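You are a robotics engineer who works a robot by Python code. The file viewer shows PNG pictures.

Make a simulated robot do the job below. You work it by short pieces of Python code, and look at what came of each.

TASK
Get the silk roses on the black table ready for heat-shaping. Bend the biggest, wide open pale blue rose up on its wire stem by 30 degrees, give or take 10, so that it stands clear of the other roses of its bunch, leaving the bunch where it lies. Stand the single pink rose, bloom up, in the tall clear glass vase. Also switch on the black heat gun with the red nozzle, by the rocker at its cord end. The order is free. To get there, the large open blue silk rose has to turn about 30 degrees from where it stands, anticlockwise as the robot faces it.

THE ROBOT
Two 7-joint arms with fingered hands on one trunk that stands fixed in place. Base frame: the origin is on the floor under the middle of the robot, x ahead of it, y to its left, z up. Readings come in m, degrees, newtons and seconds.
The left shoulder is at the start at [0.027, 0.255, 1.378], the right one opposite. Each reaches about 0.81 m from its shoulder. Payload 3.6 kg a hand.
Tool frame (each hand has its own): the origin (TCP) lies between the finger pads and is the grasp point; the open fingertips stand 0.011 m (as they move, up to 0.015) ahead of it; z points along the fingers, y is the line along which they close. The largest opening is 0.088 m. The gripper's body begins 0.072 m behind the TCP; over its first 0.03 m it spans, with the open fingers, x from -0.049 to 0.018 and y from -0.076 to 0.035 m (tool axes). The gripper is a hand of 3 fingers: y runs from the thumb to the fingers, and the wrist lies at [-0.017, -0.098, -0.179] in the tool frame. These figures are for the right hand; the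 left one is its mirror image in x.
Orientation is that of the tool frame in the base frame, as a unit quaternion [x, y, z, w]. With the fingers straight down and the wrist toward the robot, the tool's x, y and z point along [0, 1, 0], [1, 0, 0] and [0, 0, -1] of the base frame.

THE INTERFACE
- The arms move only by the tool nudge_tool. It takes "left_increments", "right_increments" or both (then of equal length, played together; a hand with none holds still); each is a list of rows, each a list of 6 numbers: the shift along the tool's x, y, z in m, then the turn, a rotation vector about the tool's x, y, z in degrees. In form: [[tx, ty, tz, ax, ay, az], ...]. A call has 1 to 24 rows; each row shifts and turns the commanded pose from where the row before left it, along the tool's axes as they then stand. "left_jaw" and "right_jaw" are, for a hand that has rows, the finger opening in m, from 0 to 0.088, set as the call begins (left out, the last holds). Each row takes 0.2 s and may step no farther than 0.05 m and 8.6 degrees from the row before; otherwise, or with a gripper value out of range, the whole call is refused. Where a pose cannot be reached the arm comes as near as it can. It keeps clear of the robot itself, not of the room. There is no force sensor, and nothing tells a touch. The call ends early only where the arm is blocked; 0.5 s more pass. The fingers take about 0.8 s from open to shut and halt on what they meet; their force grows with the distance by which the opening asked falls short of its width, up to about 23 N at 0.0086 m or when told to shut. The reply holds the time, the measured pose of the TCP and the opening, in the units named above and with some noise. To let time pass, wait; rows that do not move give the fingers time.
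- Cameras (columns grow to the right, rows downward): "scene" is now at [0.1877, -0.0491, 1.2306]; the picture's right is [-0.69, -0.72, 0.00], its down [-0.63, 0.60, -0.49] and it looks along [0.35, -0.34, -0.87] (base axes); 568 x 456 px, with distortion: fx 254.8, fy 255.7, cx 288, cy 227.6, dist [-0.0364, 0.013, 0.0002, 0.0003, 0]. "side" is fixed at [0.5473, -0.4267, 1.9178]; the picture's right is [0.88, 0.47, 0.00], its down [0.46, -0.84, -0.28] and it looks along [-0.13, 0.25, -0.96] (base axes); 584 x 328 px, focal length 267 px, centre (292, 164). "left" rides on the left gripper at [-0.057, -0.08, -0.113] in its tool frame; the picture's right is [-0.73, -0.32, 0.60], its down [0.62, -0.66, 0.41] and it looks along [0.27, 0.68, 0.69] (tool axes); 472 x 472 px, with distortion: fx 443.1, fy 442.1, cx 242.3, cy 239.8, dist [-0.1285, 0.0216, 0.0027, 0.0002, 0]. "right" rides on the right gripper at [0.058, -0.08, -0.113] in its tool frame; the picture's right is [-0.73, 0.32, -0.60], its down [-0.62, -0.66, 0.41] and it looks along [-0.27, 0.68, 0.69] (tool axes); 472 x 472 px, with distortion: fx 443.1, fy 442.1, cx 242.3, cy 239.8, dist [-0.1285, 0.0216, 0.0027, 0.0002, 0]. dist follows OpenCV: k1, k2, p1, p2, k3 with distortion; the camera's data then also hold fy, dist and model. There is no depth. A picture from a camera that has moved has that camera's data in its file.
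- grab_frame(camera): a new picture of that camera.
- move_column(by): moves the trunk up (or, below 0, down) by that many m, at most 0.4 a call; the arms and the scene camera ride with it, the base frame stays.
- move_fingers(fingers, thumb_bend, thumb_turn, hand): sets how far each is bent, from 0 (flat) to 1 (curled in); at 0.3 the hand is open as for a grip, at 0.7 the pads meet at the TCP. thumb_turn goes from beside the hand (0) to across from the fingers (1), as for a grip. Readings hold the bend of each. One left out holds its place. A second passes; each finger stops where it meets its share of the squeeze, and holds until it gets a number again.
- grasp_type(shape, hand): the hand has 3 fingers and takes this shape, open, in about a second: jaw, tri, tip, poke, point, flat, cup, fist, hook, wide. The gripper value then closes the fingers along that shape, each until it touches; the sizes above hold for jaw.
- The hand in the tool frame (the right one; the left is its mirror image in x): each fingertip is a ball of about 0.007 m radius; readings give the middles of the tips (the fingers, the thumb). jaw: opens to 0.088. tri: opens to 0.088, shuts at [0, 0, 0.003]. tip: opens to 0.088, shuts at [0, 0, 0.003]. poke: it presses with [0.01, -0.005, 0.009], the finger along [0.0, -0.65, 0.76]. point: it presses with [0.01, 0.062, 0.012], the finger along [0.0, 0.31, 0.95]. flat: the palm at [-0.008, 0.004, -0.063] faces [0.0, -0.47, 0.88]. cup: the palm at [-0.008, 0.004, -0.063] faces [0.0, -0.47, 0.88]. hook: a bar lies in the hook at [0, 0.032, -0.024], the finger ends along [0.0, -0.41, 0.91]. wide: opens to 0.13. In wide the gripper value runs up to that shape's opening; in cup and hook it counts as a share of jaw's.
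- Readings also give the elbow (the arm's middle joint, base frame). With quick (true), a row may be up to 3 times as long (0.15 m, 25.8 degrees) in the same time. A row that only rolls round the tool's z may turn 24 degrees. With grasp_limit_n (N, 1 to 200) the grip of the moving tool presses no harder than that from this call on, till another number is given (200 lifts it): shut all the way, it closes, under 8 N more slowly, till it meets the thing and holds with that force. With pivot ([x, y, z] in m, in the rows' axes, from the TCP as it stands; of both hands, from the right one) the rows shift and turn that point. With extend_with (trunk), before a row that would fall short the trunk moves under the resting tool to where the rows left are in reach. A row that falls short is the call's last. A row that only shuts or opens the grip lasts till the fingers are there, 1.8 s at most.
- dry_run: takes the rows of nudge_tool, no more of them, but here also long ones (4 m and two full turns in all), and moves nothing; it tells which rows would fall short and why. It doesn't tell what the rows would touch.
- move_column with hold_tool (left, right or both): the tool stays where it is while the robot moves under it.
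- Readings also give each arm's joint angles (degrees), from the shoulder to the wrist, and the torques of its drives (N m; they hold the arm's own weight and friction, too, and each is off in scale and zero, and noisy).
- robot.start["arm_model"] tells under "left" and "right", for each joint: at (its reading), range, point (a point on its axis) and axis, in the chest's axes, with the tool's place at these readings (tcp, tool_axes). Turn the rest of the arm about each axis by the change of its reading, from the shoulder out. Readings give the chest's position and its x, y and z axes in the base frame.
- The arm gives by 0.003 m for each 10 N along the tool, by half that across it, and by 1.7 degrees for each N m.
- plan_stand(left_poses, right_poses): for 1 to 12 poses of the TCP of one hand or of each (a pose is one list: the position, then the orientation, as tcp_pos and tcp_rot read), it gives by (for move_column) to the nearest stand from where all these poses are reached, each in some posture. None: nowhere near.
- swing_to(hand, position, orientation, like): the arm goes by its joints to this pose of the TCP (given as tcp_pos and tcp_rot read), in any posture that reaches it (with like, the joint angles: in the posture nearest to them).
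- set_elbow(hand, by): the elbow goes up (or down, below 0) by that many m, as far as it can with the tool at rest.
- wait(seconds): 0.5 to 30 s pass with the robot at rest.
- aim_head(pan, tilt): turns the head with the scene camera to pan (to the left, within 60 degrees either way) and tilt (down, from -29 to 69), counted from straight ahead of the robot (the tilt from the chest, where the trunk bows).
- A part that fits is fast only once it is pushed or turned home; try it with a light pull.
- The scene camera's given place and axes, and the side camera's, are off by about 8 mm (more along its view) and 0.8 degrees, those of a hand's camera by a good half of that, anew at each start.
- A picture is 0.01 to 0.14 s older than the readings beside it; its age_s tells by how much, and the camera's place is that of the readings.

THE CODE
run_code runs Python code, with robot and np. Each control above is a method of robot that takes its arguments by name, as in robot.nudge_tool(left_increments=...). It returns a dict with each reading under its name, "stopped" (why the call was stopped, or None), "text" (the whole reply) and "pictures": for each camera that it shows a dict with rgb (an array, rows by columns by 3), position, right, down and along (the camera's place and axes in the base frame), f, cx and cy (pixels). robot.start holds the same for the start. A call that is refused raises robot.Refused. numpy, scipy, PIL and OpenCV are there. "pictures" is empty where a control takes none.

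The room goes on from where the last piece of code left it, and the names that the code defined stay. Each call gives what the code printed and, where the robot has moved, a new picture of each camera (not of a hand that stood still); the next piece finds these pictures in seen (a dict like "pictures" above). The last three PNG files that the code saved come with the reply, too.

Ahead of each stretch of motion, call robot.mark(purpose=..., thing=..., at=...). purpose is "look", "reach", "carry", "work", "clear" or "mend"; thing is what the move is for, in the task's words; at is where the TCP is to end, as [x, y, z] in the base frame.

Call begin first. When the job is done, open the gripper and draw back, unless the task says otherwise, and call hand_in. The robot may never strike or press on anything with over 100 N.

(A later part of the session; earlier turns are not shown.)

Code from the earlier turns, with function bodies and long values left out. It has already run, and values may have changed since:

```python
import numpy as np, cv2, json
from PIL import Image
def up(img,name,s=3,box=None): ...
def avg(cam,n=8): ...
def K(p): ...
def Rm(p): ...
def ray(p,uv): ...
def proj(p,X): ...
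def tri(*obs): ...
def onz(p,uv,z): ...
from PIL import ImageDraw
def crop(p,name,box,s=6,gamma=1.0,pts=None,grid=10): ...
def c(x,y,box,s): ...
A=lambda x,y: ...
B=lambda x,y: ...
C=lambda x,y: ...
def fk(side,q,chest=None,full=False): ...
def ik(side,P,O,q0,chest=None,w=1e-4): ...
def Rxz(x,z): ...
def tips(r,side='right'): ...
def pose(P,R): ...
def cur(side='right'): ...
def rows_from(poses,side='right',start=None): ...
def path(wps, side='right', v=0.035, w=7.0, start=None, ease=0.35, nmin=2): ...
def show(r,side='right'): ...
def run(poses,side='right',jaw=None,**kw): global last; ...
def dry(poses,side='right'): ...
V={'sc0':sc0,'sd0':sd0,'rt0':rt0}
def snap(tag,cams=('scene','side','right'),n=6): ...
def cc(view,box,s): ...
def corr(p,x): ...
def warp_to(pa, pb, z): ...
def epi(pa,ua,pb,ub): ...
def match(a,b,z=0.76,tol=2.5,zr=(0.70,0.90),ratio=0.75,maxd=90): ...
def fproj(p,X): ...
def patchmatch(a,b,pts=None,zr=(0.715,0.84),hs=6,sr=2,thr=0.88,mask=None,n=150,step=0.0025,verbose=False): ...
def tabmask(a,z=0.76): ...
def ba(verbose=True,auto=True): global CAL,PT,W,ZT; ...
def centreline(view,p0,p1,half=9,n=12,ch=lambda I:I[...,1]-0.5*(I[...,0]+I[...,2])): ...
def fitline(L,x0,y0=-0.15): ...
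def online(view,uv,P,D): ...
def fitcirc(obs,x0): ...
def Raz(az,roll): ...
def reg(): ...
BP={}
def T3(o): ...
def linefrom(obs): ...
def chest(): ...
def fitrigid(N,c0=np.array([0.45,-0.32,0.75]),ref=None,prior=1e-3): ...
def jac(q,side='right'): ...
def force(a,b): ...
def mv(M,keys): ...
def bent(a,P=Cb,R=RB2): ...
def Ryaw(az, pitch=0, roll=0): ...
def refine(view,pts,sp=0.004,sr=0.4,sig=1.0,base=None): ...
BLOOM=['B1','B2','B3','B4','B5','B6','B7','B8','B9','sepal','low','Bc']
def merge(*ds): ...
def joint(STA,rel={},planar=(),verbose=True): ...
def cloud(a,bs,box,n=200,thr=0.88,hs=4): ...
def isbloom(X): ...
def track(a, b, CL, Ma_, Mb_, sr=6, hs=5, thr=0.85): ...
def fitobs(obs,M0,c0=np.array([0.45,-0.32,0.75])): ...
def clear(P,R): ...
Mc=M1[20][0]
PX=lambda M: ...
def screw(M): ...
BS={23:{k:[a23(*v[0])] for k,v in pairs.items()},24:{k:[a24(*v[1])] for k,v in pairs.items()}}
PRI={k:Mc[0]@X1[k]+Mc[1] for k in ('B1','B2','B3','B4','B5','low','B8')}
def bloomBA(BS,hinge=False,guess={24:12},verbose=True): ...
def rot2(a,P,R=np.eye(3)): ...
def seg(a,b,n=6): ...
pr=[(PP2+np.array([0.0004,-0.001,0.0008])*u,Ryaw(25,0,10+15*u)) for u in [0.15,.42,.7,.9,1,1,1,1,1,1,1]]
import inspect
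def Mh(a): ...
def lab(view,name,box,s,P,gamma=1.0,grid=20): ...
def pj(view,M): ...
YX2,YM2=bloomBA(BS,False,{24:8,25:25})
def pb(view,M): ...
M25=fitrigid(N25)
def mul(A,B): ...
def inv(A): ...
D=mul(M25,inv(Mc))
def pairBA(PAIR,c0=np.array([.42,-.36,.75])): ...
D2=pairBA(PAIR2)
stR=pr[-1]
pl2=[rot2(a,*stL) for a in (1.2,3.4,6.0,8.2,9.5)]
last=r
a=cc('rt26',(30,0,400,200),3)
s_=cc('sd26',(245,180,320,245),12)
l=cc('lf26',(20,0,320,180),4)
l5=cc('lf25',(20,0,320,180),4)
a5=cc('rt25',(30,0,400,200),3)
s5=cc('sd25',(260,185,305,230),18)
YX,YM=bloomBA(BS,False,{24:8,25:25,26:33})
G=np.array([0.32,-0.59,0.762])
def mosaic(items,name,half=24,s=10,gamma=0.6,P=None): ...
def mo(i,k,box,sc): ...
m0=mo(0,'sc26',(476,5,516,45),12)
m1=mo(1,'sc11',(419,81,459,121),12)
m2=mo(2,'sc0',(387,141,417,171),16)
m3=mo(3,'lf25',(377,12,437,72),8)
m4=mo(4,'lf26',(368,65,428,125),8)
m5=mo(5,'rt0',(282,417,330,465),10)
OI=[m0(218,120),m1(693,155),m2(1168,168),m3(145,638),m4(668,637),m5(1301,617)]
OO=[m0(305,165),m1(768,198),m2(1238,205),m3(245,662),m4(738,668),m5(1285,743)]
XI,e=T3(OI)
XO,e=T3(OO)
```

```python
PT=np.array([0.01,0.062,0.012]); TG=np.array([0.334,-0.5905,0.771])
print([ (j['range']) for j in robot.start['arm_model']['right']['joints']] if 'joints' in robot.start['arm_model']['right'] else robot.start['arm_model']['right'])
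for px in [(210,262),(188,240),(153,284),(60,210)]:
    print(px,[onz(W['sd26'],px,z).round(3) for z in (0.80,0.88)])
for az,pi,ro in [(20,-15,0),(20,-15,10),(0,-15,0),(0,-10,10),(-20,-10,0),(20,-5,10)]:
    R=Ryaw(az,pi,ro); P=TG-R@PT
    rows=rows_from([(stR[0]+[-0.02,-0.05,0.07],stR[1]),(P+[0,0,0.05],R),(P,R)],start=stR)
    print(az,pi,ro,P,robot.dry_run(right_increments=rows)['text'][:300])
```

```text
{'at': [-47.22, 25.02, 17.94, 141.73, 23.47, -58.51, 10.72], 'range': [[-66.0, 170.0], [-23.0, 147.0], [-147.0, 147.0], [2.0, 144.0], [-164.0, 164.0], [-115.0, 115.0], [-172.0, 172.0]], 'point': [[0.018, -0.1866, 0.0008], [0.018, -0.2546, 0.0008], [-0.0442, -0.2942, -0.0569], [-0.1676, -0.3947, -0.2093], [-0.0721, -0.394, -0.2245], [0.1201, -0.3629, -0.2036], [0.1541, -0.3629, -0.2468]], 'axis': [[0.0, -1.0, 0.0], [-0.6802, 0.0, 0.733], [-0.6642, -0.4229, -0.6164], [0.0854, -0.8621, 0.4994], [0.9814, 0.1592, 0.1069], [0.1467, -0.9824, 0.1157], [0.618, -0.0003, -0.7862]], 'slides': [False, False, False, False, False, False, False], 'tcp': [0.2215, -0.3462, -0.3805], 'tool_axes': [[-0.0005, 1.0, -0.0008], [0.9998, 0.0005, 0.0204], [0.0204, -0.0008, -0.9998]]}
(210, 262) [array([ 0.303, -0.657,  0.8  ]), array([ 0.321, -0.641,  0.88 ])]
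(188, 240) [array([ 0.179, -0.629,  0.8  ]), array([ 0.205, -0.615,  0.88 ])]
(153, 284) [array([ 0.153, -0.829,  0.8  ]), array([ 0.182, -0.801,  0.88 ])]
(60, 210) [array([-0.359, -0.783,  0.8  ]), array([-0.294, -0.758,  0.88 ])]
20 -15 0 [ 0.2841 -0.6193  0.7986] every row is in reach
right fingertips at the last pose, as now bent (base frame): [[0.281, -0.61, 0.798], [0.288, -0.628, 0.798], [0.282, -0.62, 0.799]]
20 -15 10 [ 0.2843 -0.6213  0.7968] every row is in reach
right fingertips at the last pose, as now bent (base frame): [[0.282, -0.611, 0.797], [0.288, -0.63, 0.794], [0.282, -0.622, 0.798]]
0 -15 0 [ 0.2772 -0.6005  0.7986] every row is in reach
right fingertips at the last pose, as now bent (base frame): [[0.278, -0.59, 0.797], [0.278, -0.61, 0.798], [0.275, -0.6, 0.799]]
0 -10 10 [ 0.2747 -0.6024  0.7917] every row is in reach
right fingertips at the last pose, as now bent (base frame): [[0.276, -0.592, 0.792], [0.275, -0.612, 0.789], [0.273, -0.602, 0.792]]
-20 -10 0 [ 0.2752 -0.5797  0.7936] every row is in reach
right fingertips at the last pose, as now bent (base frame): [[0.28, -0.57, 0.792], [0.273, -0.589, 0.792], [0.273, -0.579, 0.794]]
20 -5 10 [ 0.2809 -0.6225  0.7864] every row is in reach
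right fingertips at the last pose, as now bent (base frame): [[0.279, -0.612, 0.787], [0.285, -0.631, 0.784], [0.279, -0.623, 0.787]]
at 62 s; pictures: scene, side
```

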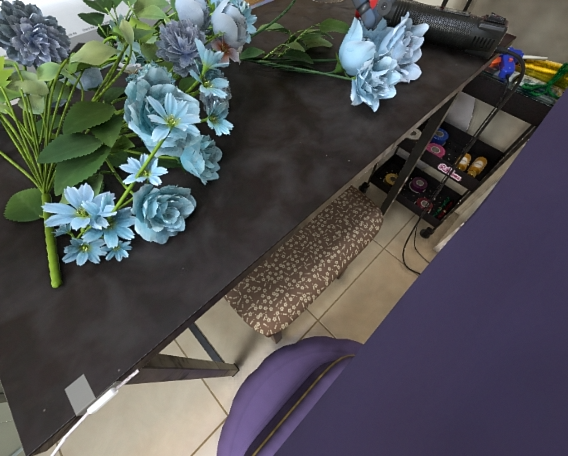

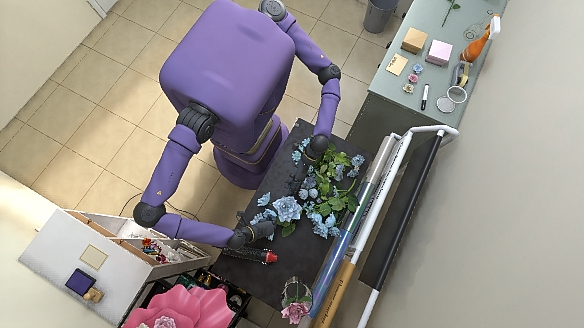

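```python
print([k for k in V if k[:2]=='sd'])
crop(V['sd0'],'a.png',(100,190,300,328),6,0.8,grid=20)
crop(V['sc0'],'b.png',(340,80,568,330),4,0.8,grid=20)
crop(V['sc11'],'c.png',(360,0,568,250),4,0.8,grid=20)
```

```text
['sd0', 'sd1', 'sd2', 'sd3', 'sd4', 'sd5', 'sd6', 'sd7', 'sd8', 'sd9', 'sd10', 'sd11', 'sd12', 'sd13', 'sd14', 'sd15', 'sd16', 'sd17', 'sd18', 'sd19', 'sd20', 'sd21', 'sd22', 'sd23', 'sd24', 'sd25', 'sd26']
at 62 s; pictures: a.png, b.png, c.png
```

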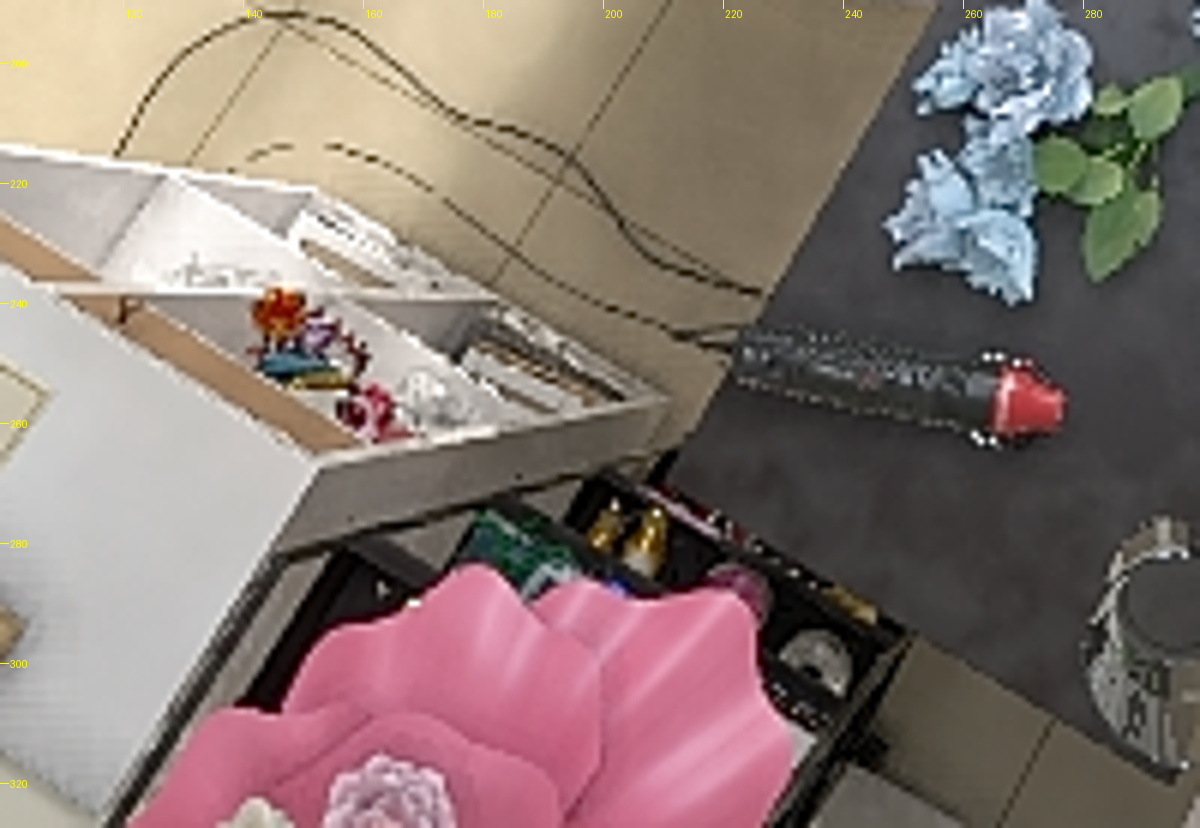

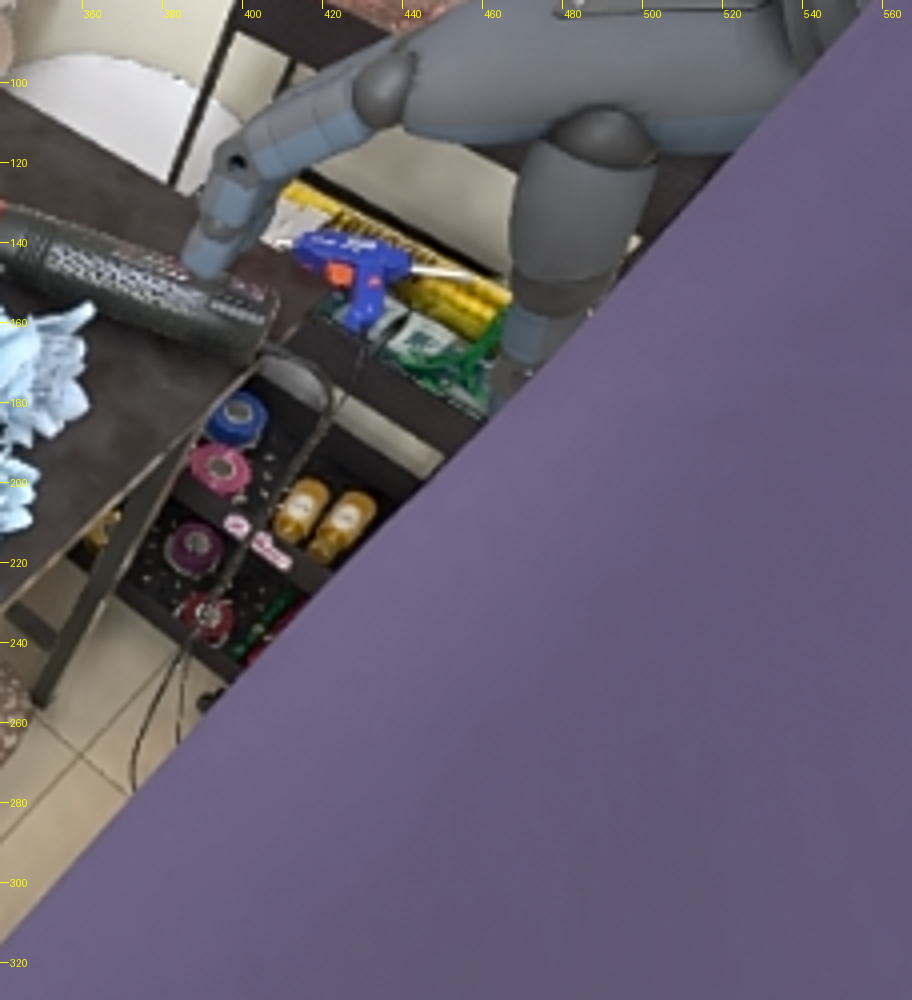

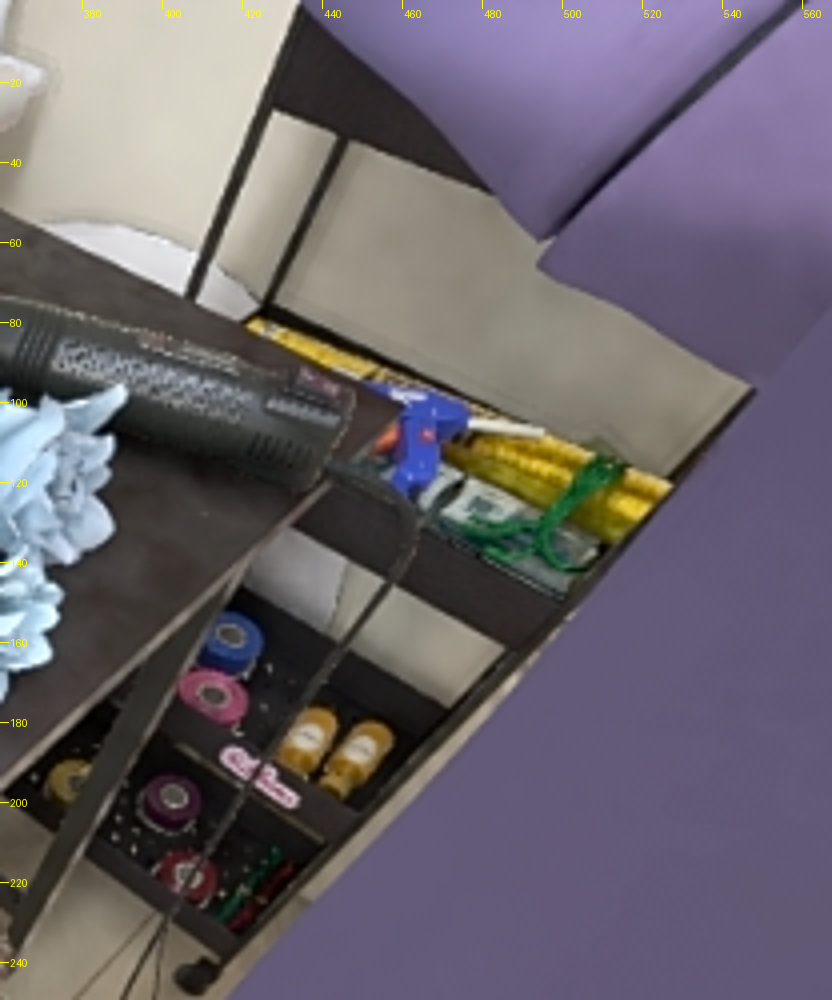

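```python
stL=pl2[-1]
pl3=path([(stL[0]+[-0.012,0.010,-0.005],stL[1]),(stL[0]+[-0.035,0.045,-0.002],stL[1])],'left',v=0.016,start=stL)
rl=rows_from(pl3,'left',stL); print(len(rl),robot.dry_run(left_increments=rl)['text'][:300])
before=dict(last)
robot.mark(purpose='clear',thing='biggest, wide open pale blue rose',at=[float(x) for x in pl3[-1][0]])
r=robot.nudge_tool(left_increments=rl); last=r
print(r['stopped'],r['left_tcp_pos'],r['left_elbow'],r['right_tcp_pos'],force(before,last))
snap(27,('scene','side','right','left')); reg()
crop(V['sd27'],'a.png',(245,180,320,245),12,0.8,grid=5)
crop(V['rt27'],'b.png',(30,0,400,200),3,grid=20)
crop(V['sc27'],'c.png',(220,0,440,130),5,0.8,grid=20)
```

```text
4 every row is in reach
left fingertips at the last pose, as now bent (base frame): [[0.418, -0.248, 0.865], [0.428, -0.238, 0.85], [0.399, -0.22, 0.904]]
None [0.3634, -0.1745, 0.8608] [0.3834, 0.2514, 1.0006] [0.4193, -0.3996, 0.79] (array([-0.7298,  0.1898, -0.5506]), array([-3.2335,  0.5933,  0.0386, -0.1685, -0.5377, -0.4398]))
at 64 s; pictures: scene, left, side, a.png, b.png, c.png
```

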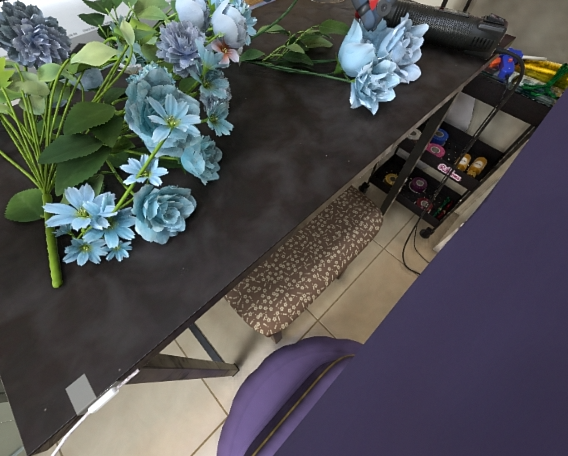

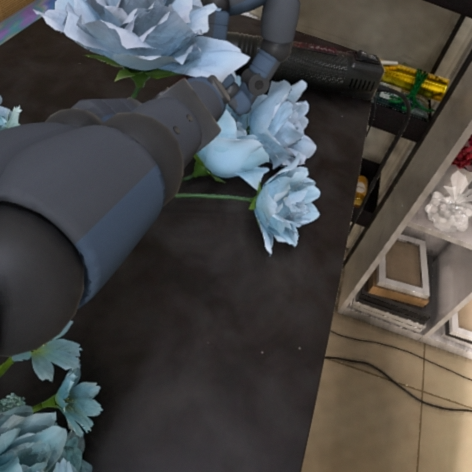

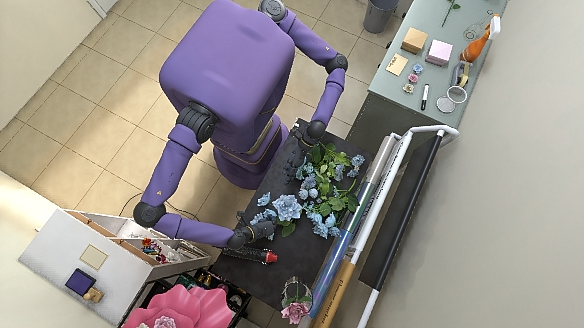

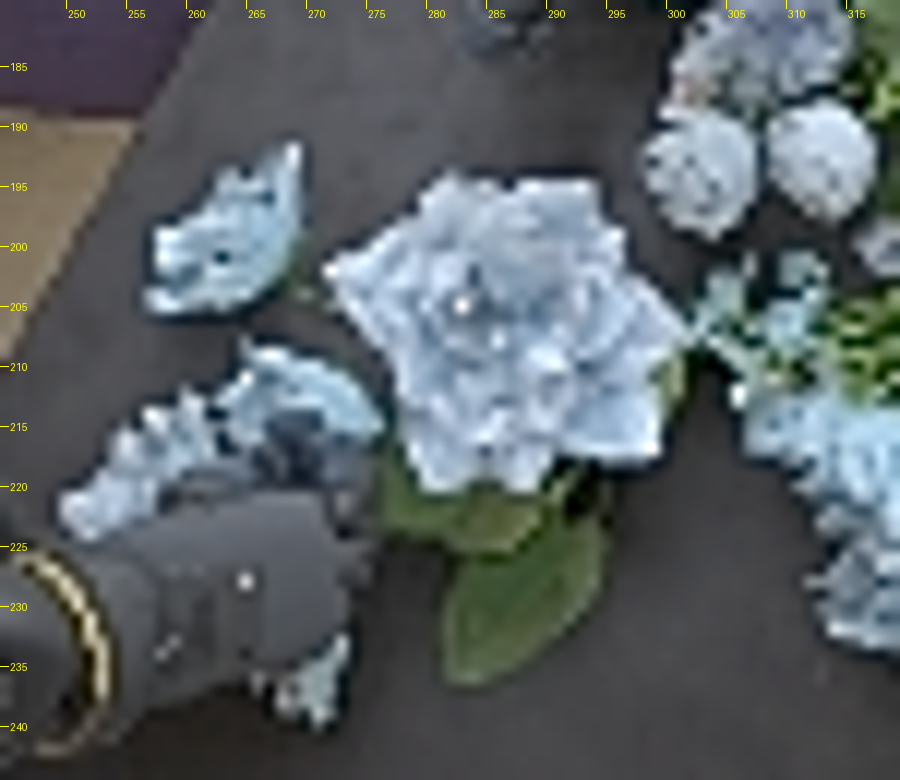

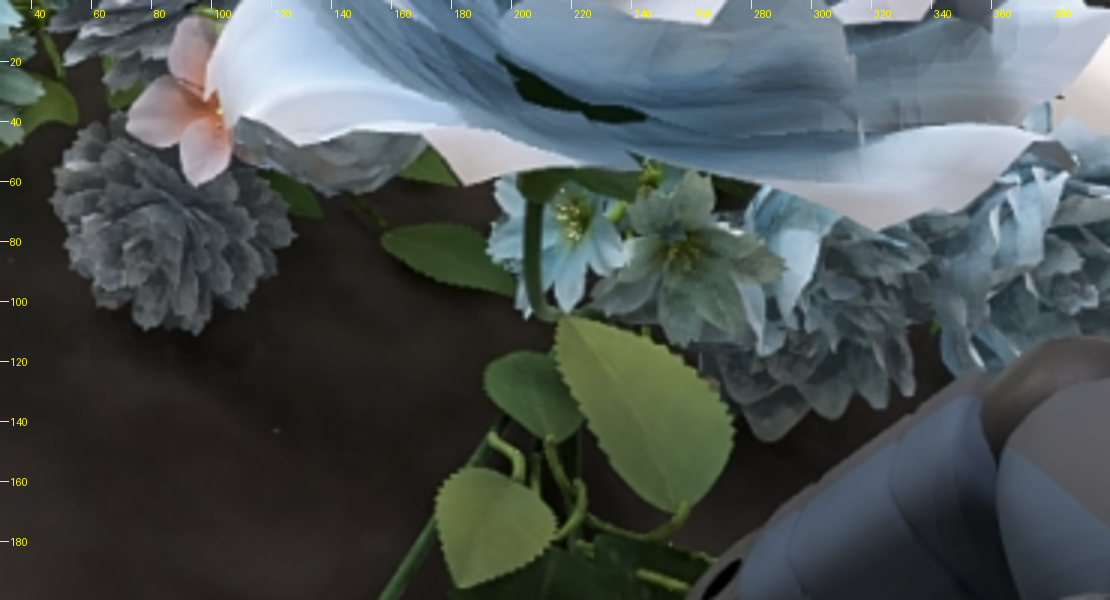

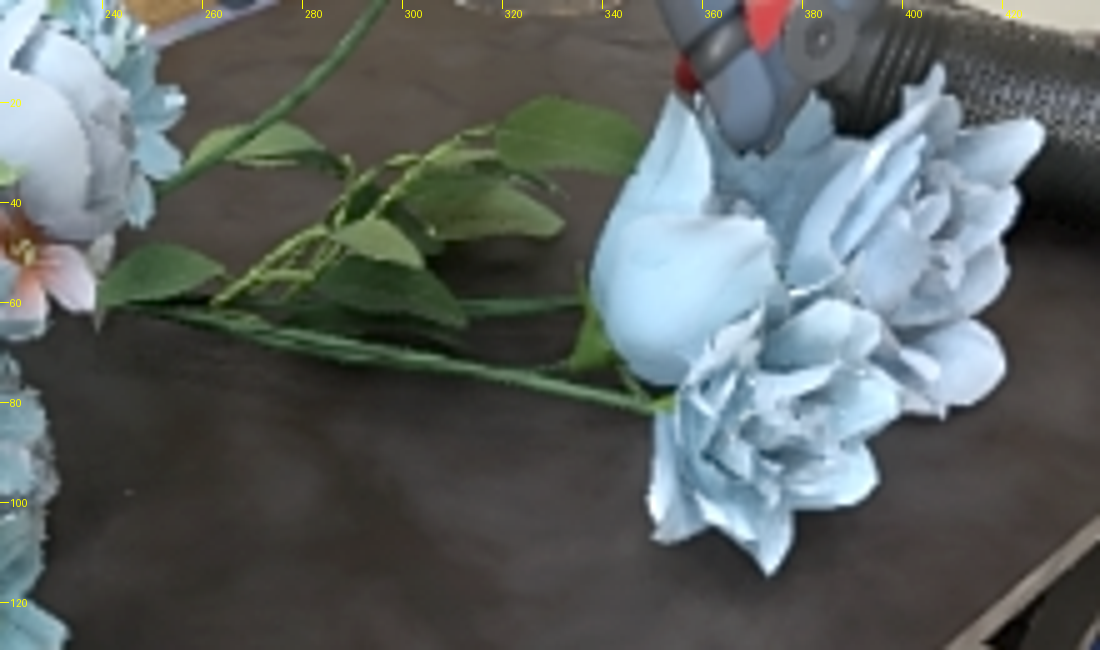

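```python
Mn=mul(D2,Mc); screw(Mn)
for M_ in (Mn,M25):
    print({k:(np.round((M_[0]@v+M_[1]-v)*100,1)).tolist() for k,v in BP.items() if k not in BLOOM})
    Hs=inv(Mc)[0]@np.array([0.556,-0.256,0.734])+inv(Mc)[1]
    for nm,p in [('hinge',Hs),('end',Hs+0.10*np.array([.72,.69,0])),('c',np.array([.45,-.35,.75])),('c2',np.array([.40,-.38,.75]))]: print(nm,p,M_[0]@p+M_[1]-p)
crop(V['sd0'],'a.png',(235,175,335,250),10,0.8,grid=10)
crop(V['sd27'],'b.png',(235,175,335,250),10,0.8,grid=10)
```

```text
angle 13.1 axis [ 0.7208  0.0938 -0.6867] point [ 0.5265 -0.4029  0.6896] slide 0.010433298743382809
{'r2tip': [2.3, 2.1, 1.2], 'dleaf': [3.0, -0.6, 1.6], 'dleaf2': [2.5, -0.5, 1.0], 'lleaf': [2.7, -0.8, 1.2], 'petiole': [2.6, -0.3, 1.2], 'r3tip': [-0.1, 2.3, -1.3], 'r4tip': [-0.1, -0.4, -1.7], 'lf3': [2.3, -0.2, 0.9], 'pet2': [1.9, -0.4, 0.4], 'leafbase': [1.5, -0.4, -0.0], 'leaftip': [0.3, -0.4, -1.3], 'leaftip2': [0.6, -0.5, -0.9], 'r5tip': [-0.4, 1.0, -1.8], 'r2b': [1.2, 2.0, -0.0], 'r2c': [1.5, 2.3, 0.4]}
hinge [ 0.5313 -0.2511  0.7227] [ 0.0317 -0.0092  0.0168]
end [ 0.6033 -0.1821  0.7227] [ 0.0417 -0.0221  0.0255]
c [ 0.45 -0.35  0.75] [0.0173 0.0014 0.0032]
c2 [ 0.4  -0.38  0.75] [0.0132 0.0099 0.    ]
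{'r2tip': [2.3, 2.3, 1.7], 'dleaf': [3.0, -0.5, 1.6], 'dleaf2': [2.5, -0.4, 0.9], 'lleaf': [2.8, -0.9, 1.2], 'petiole': [2.6, -0.1, 1.2], 'r3tip': [-0.2, 2.6, -1.7], 'r4tip': [-0.1, -0.4, -2.8], 'lf3': [2.3, -0.2, 0.8], 'pet2': [1.9, -0.3, 0.2], 'leafbase': [1.6, -0.5, -0.4], 'leaftip': [0.2, -0.1, -2.2], 'leaftip2': [0.6, -0.3, -1.7], 'r5tip': [-0.4, 1.0, -2.6], 'r2b': [1.2, 2.1, 0.0], 'r2c': [1.5, 2.5, 0.7]}
hinge [ 0.5313 -0.2511  0.7227] [ 0.0313 -0.0074  0.0167]
end [ 0.6033 -0.1821  0.7227] [ 0.0417 -0.021   0.0259]
c [ 0.45 -0.35  0.75] [0.0173 0.0025 0.001 ]
c2 [ 0.4  -0.38  0.75] [ 0.0131  0.0112 -0.0015]
at 64 s; pictures: a.png, b.png
```

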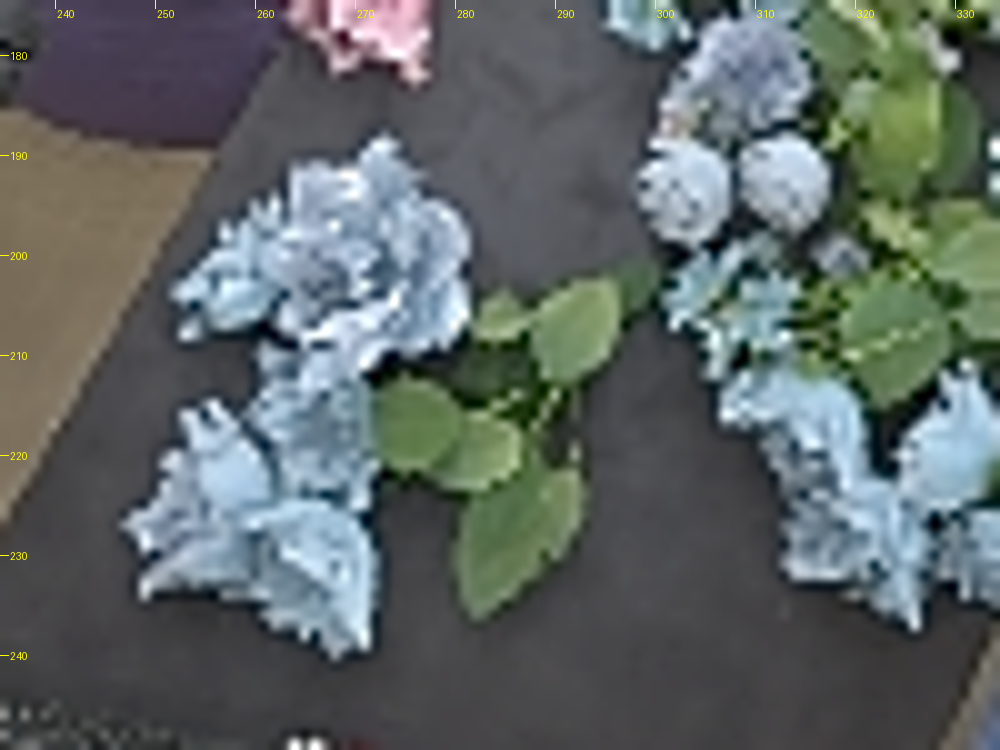

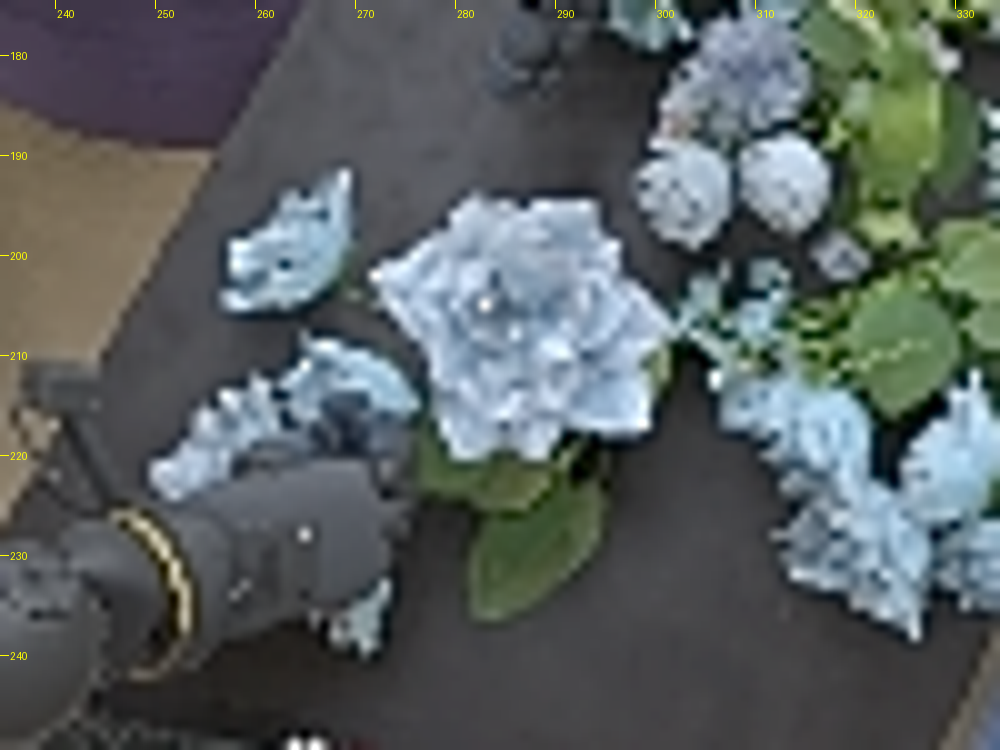

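```python
stL=pl3[-1]; stR=pr[-1]
Lp=np.array([0.315,-0.085,0.925])
pl4=path([(stL[0]+[-0.03,0.04,0.018],stL[1]),(Lp,stL[1])],'left',v=0.024,start=stL)
n=len(pl4); u=np.arange(1,n+1)/n
pr4=[(stR[0]+np.array([0,-0.004,0.022])*(t**1.5),stR[1]) for t in u]
rl=rows_from(pl4,'left',stL); rr=rows_from(pr4,start=stR); print(n,robot.dry_run(left_increments=rl,right_increments=rr)['text'][:300])
before=dict(last)
robot.mark(purpose='clear',thing='bunch of pale blue roses',at=[float(x) for x in pr4[-1][0]])
r=robot.nudge_tool(left_increments=rl,right_increments=rr); last=r
print(r['stopped'],r['left_tcp_pos'],r['left_elbow'],r['right_tcp_pos'],force(before,last))
snap(28,('scene','side','right','left')); reg()
crop(V['sd28'],'a.png',(235,175,335,250),10,0.8,grid=10)
crop(V['rt28'],'b.png',(0,0,472,472),2,0.8,grid=50)
crop(V['sc28'],'c.png',(220,0,440,130),5,0.8,grid=20)
```

```text
6 every row is in reach
left fingertips at the last pose, as now bent (base frame): [[0.37, -0.156, 0.927], [0.38, -0.147, 0.913], [0.35, -0.128, 0.966]]
right fingertips at the last pose, as now bent (base frame): [[0.415, -0.395, 0.813], [0.423, -0.412, 0.805], [0.417, -0.405, 0.81]]
None [0.3137, -0.0838, 0.9245] [0.3811, 0.3471, 1.038] [0.4178, -0.4046, 0.8107] (array([-0.3981,  0.7151,  0.7974]), array([-2.2816,  1.5472,  1.1868, -0.3075, -0.3975, -0.4179]))
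at 65 s; pictures: scene, right, left, side, a.png, b.png, c.png
```

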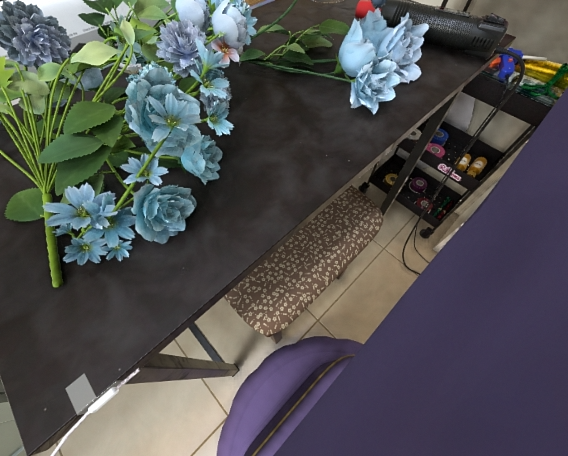

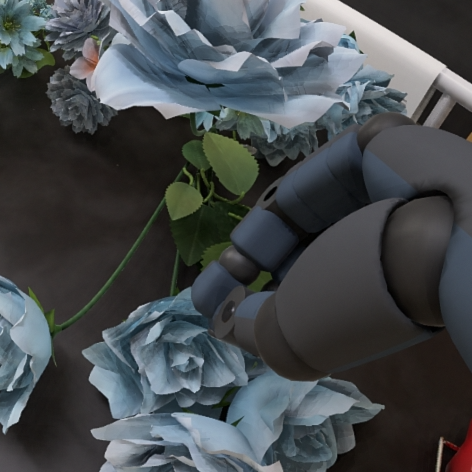

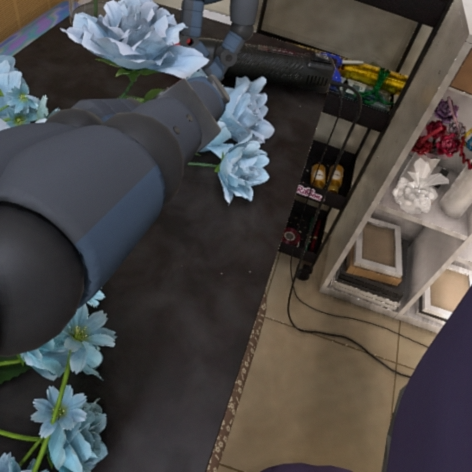

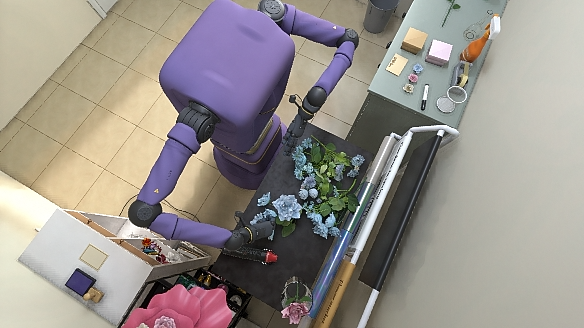

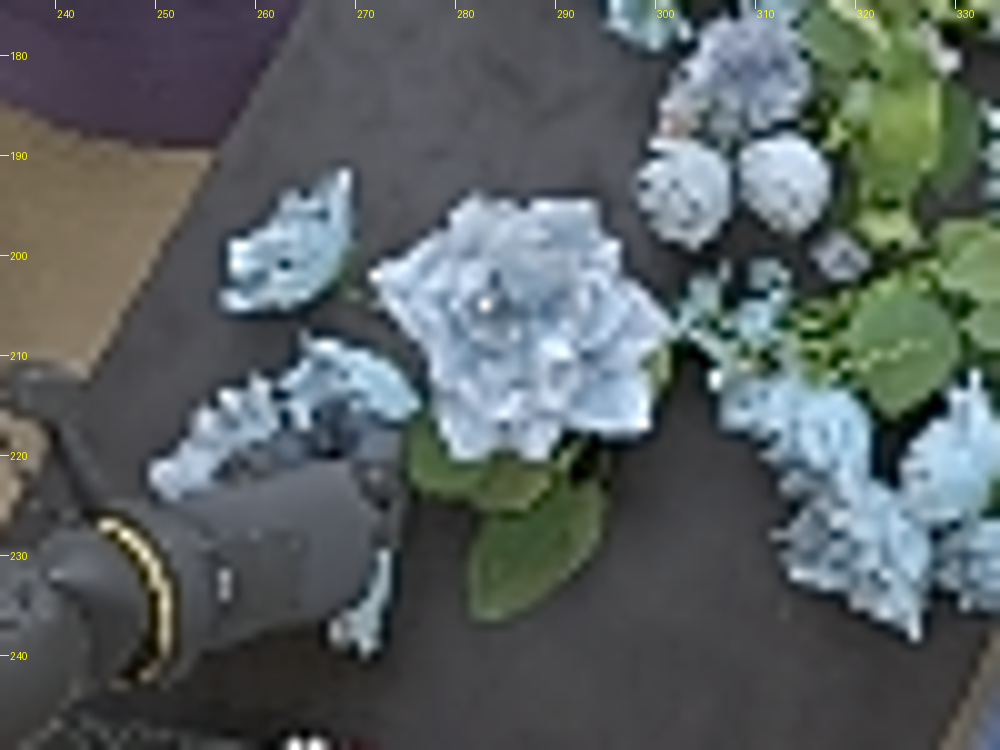

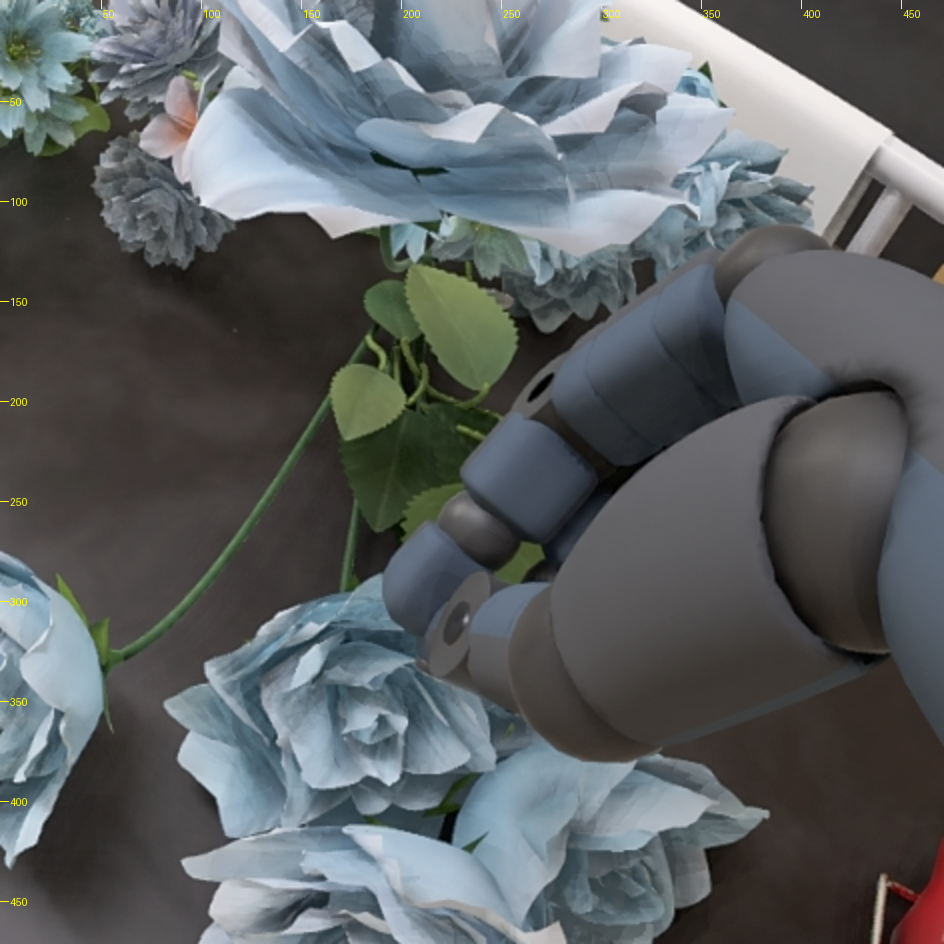

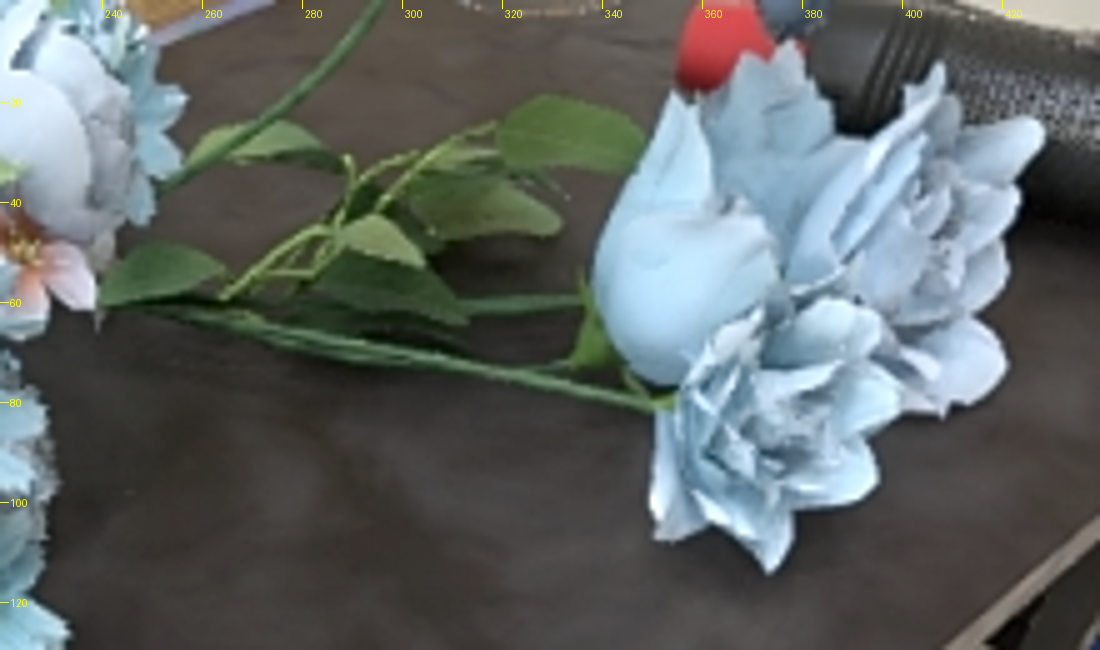

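```python
I=(np.eye(3),np.zeros(3))
lab('sc11','a.png',(190,70,410,200),5,pb('sc11',I),0.7)
lab('sc0','b.png',(190,130,380,250),6,pb('sc0',I),0.7)
for k in W:
    if k[:2] in('rt','lf'):
        uv=proj(W[k],np.array([.56,-.24,.73]))[0]
        if 0<uv[0]<472 and 0<uv[1]<472: print(k,uv.round(),W[k]['position'].round(2))
lab('rt12','c.png',(0,0,472,472),2.4,pb('rt12',I),0.7,grid=50)
```

```text
rt0 [133. 110.] [ 0.14 -0.29  1.11]
rt1 [229. 261.] [ 0.24 -0.09  1.1 ]
rt2 [322. 202.] [ 0.24 -0.09  0.95]
rt3 [399. 143.] [ 0.24 -0.1   0.85]
rt4 [399. 143.] [ 0.24 -0.1   0.85]
rt5 [393. 148.] [ 0.24 -0.1   0.85]
rt6 [392. 147.] [ 0.24 -0.1   0.85]
rt7 [269. 182.] [ 0.25 -0.11  0.95]
rt20 [149. 142.] [ 0.33 -0.41  0.99]
lf20 [163. 348.] [ 0.25 -0.1   0.99]
rt21 [149. 141.] [ 0.33 -0.41  0.99]
lf21 [ 52. 297.] [ 0.25 -0.1   0.87]
rt22 [172. 105.] [ 0.33 -0.4   0.95]
rt23 [189.  71.] [ 0.33 -0.4   0.91]
rt24 [189.  71.] [ 0.33 -0.4   0.91]
rt25 [200. 105.] [ 0.34 -0.43  0.92]
rt26 [200. 105.] [ 0.34 -0.43  0.92]
rt27 [200. 104.] [ 0.34 -0.43  0.92]
rt28 [191. 125.] [ 0.34 -0.44  0.94]
lf28 [  9. 188.] [ 0.32 -0.02  1.05]
at 65 s; pictures: a.png, b.png, c.png
```

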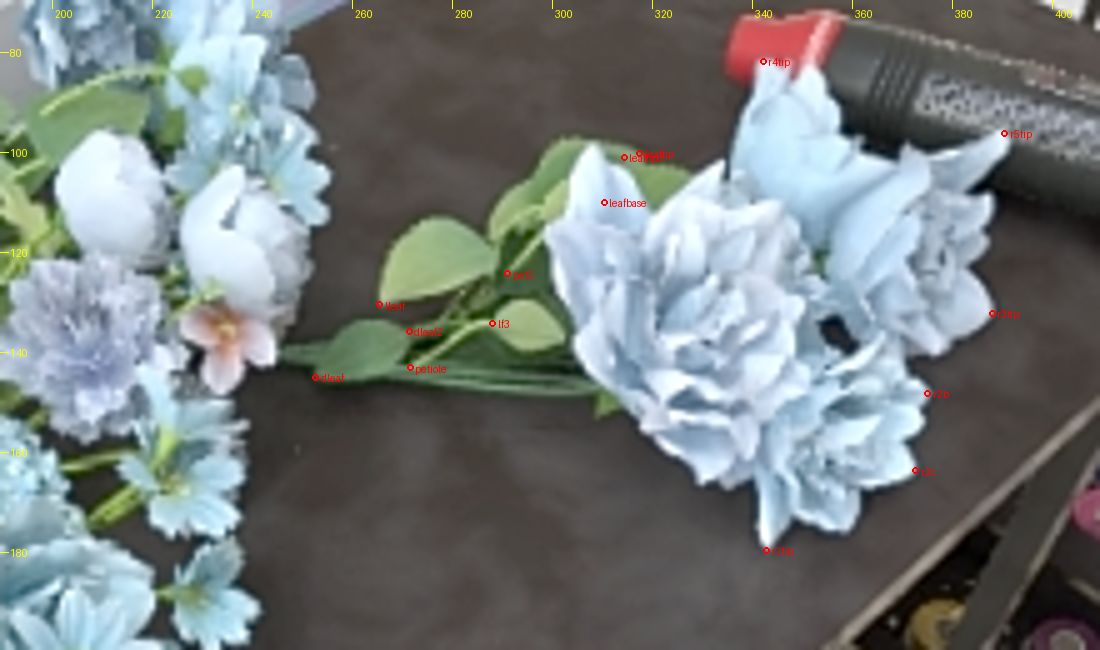

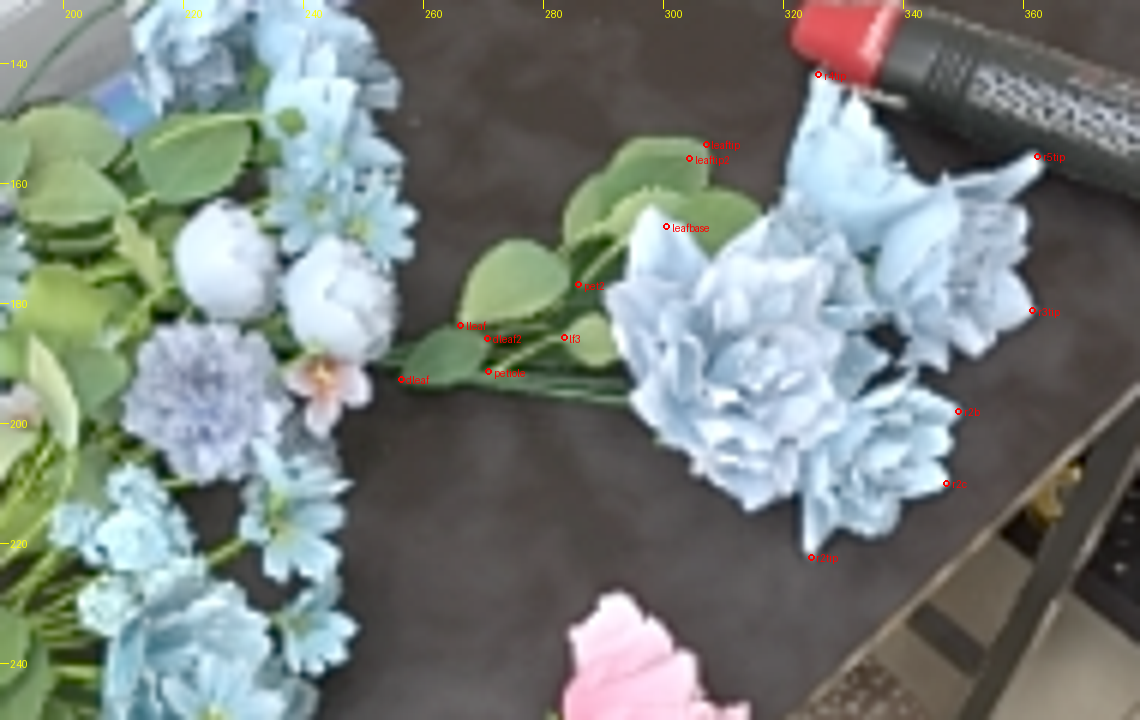

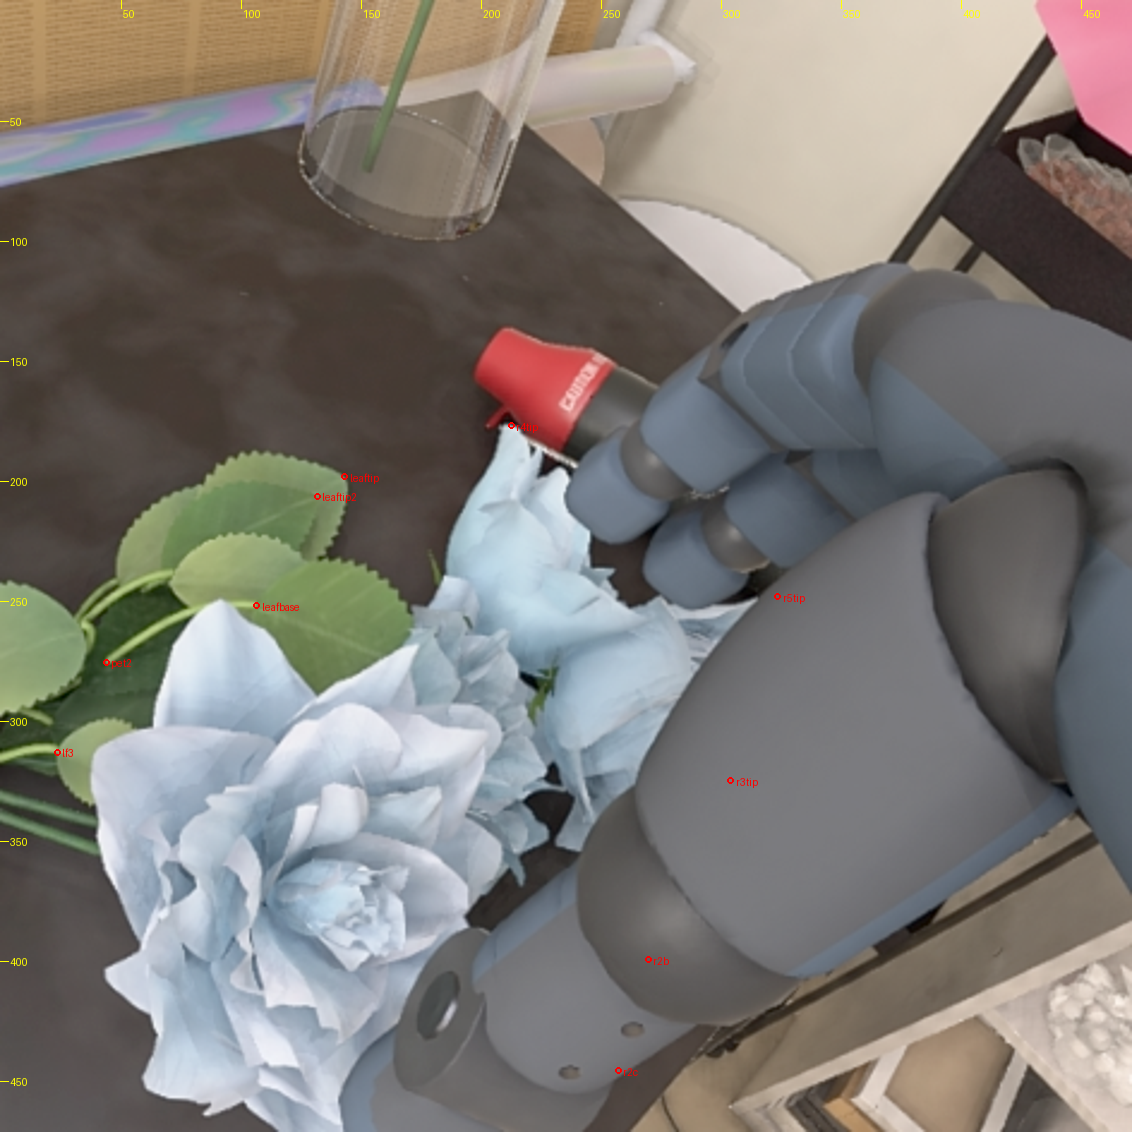

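```python
lab('rt2','a.png',(240,130,472,300),5,pb('rt2',I),0.6,grid=20)
lab('rt3','b.png',(290,70,472,220),6,pb('rt3',I),0.6,grid=20)
lab('rt28','c.png',(120,80,300,290),5,pb('rt28',Mn),0.6,grid=20)
```

```text
at 65 s; pictures: a.png, b.png, c.png
```

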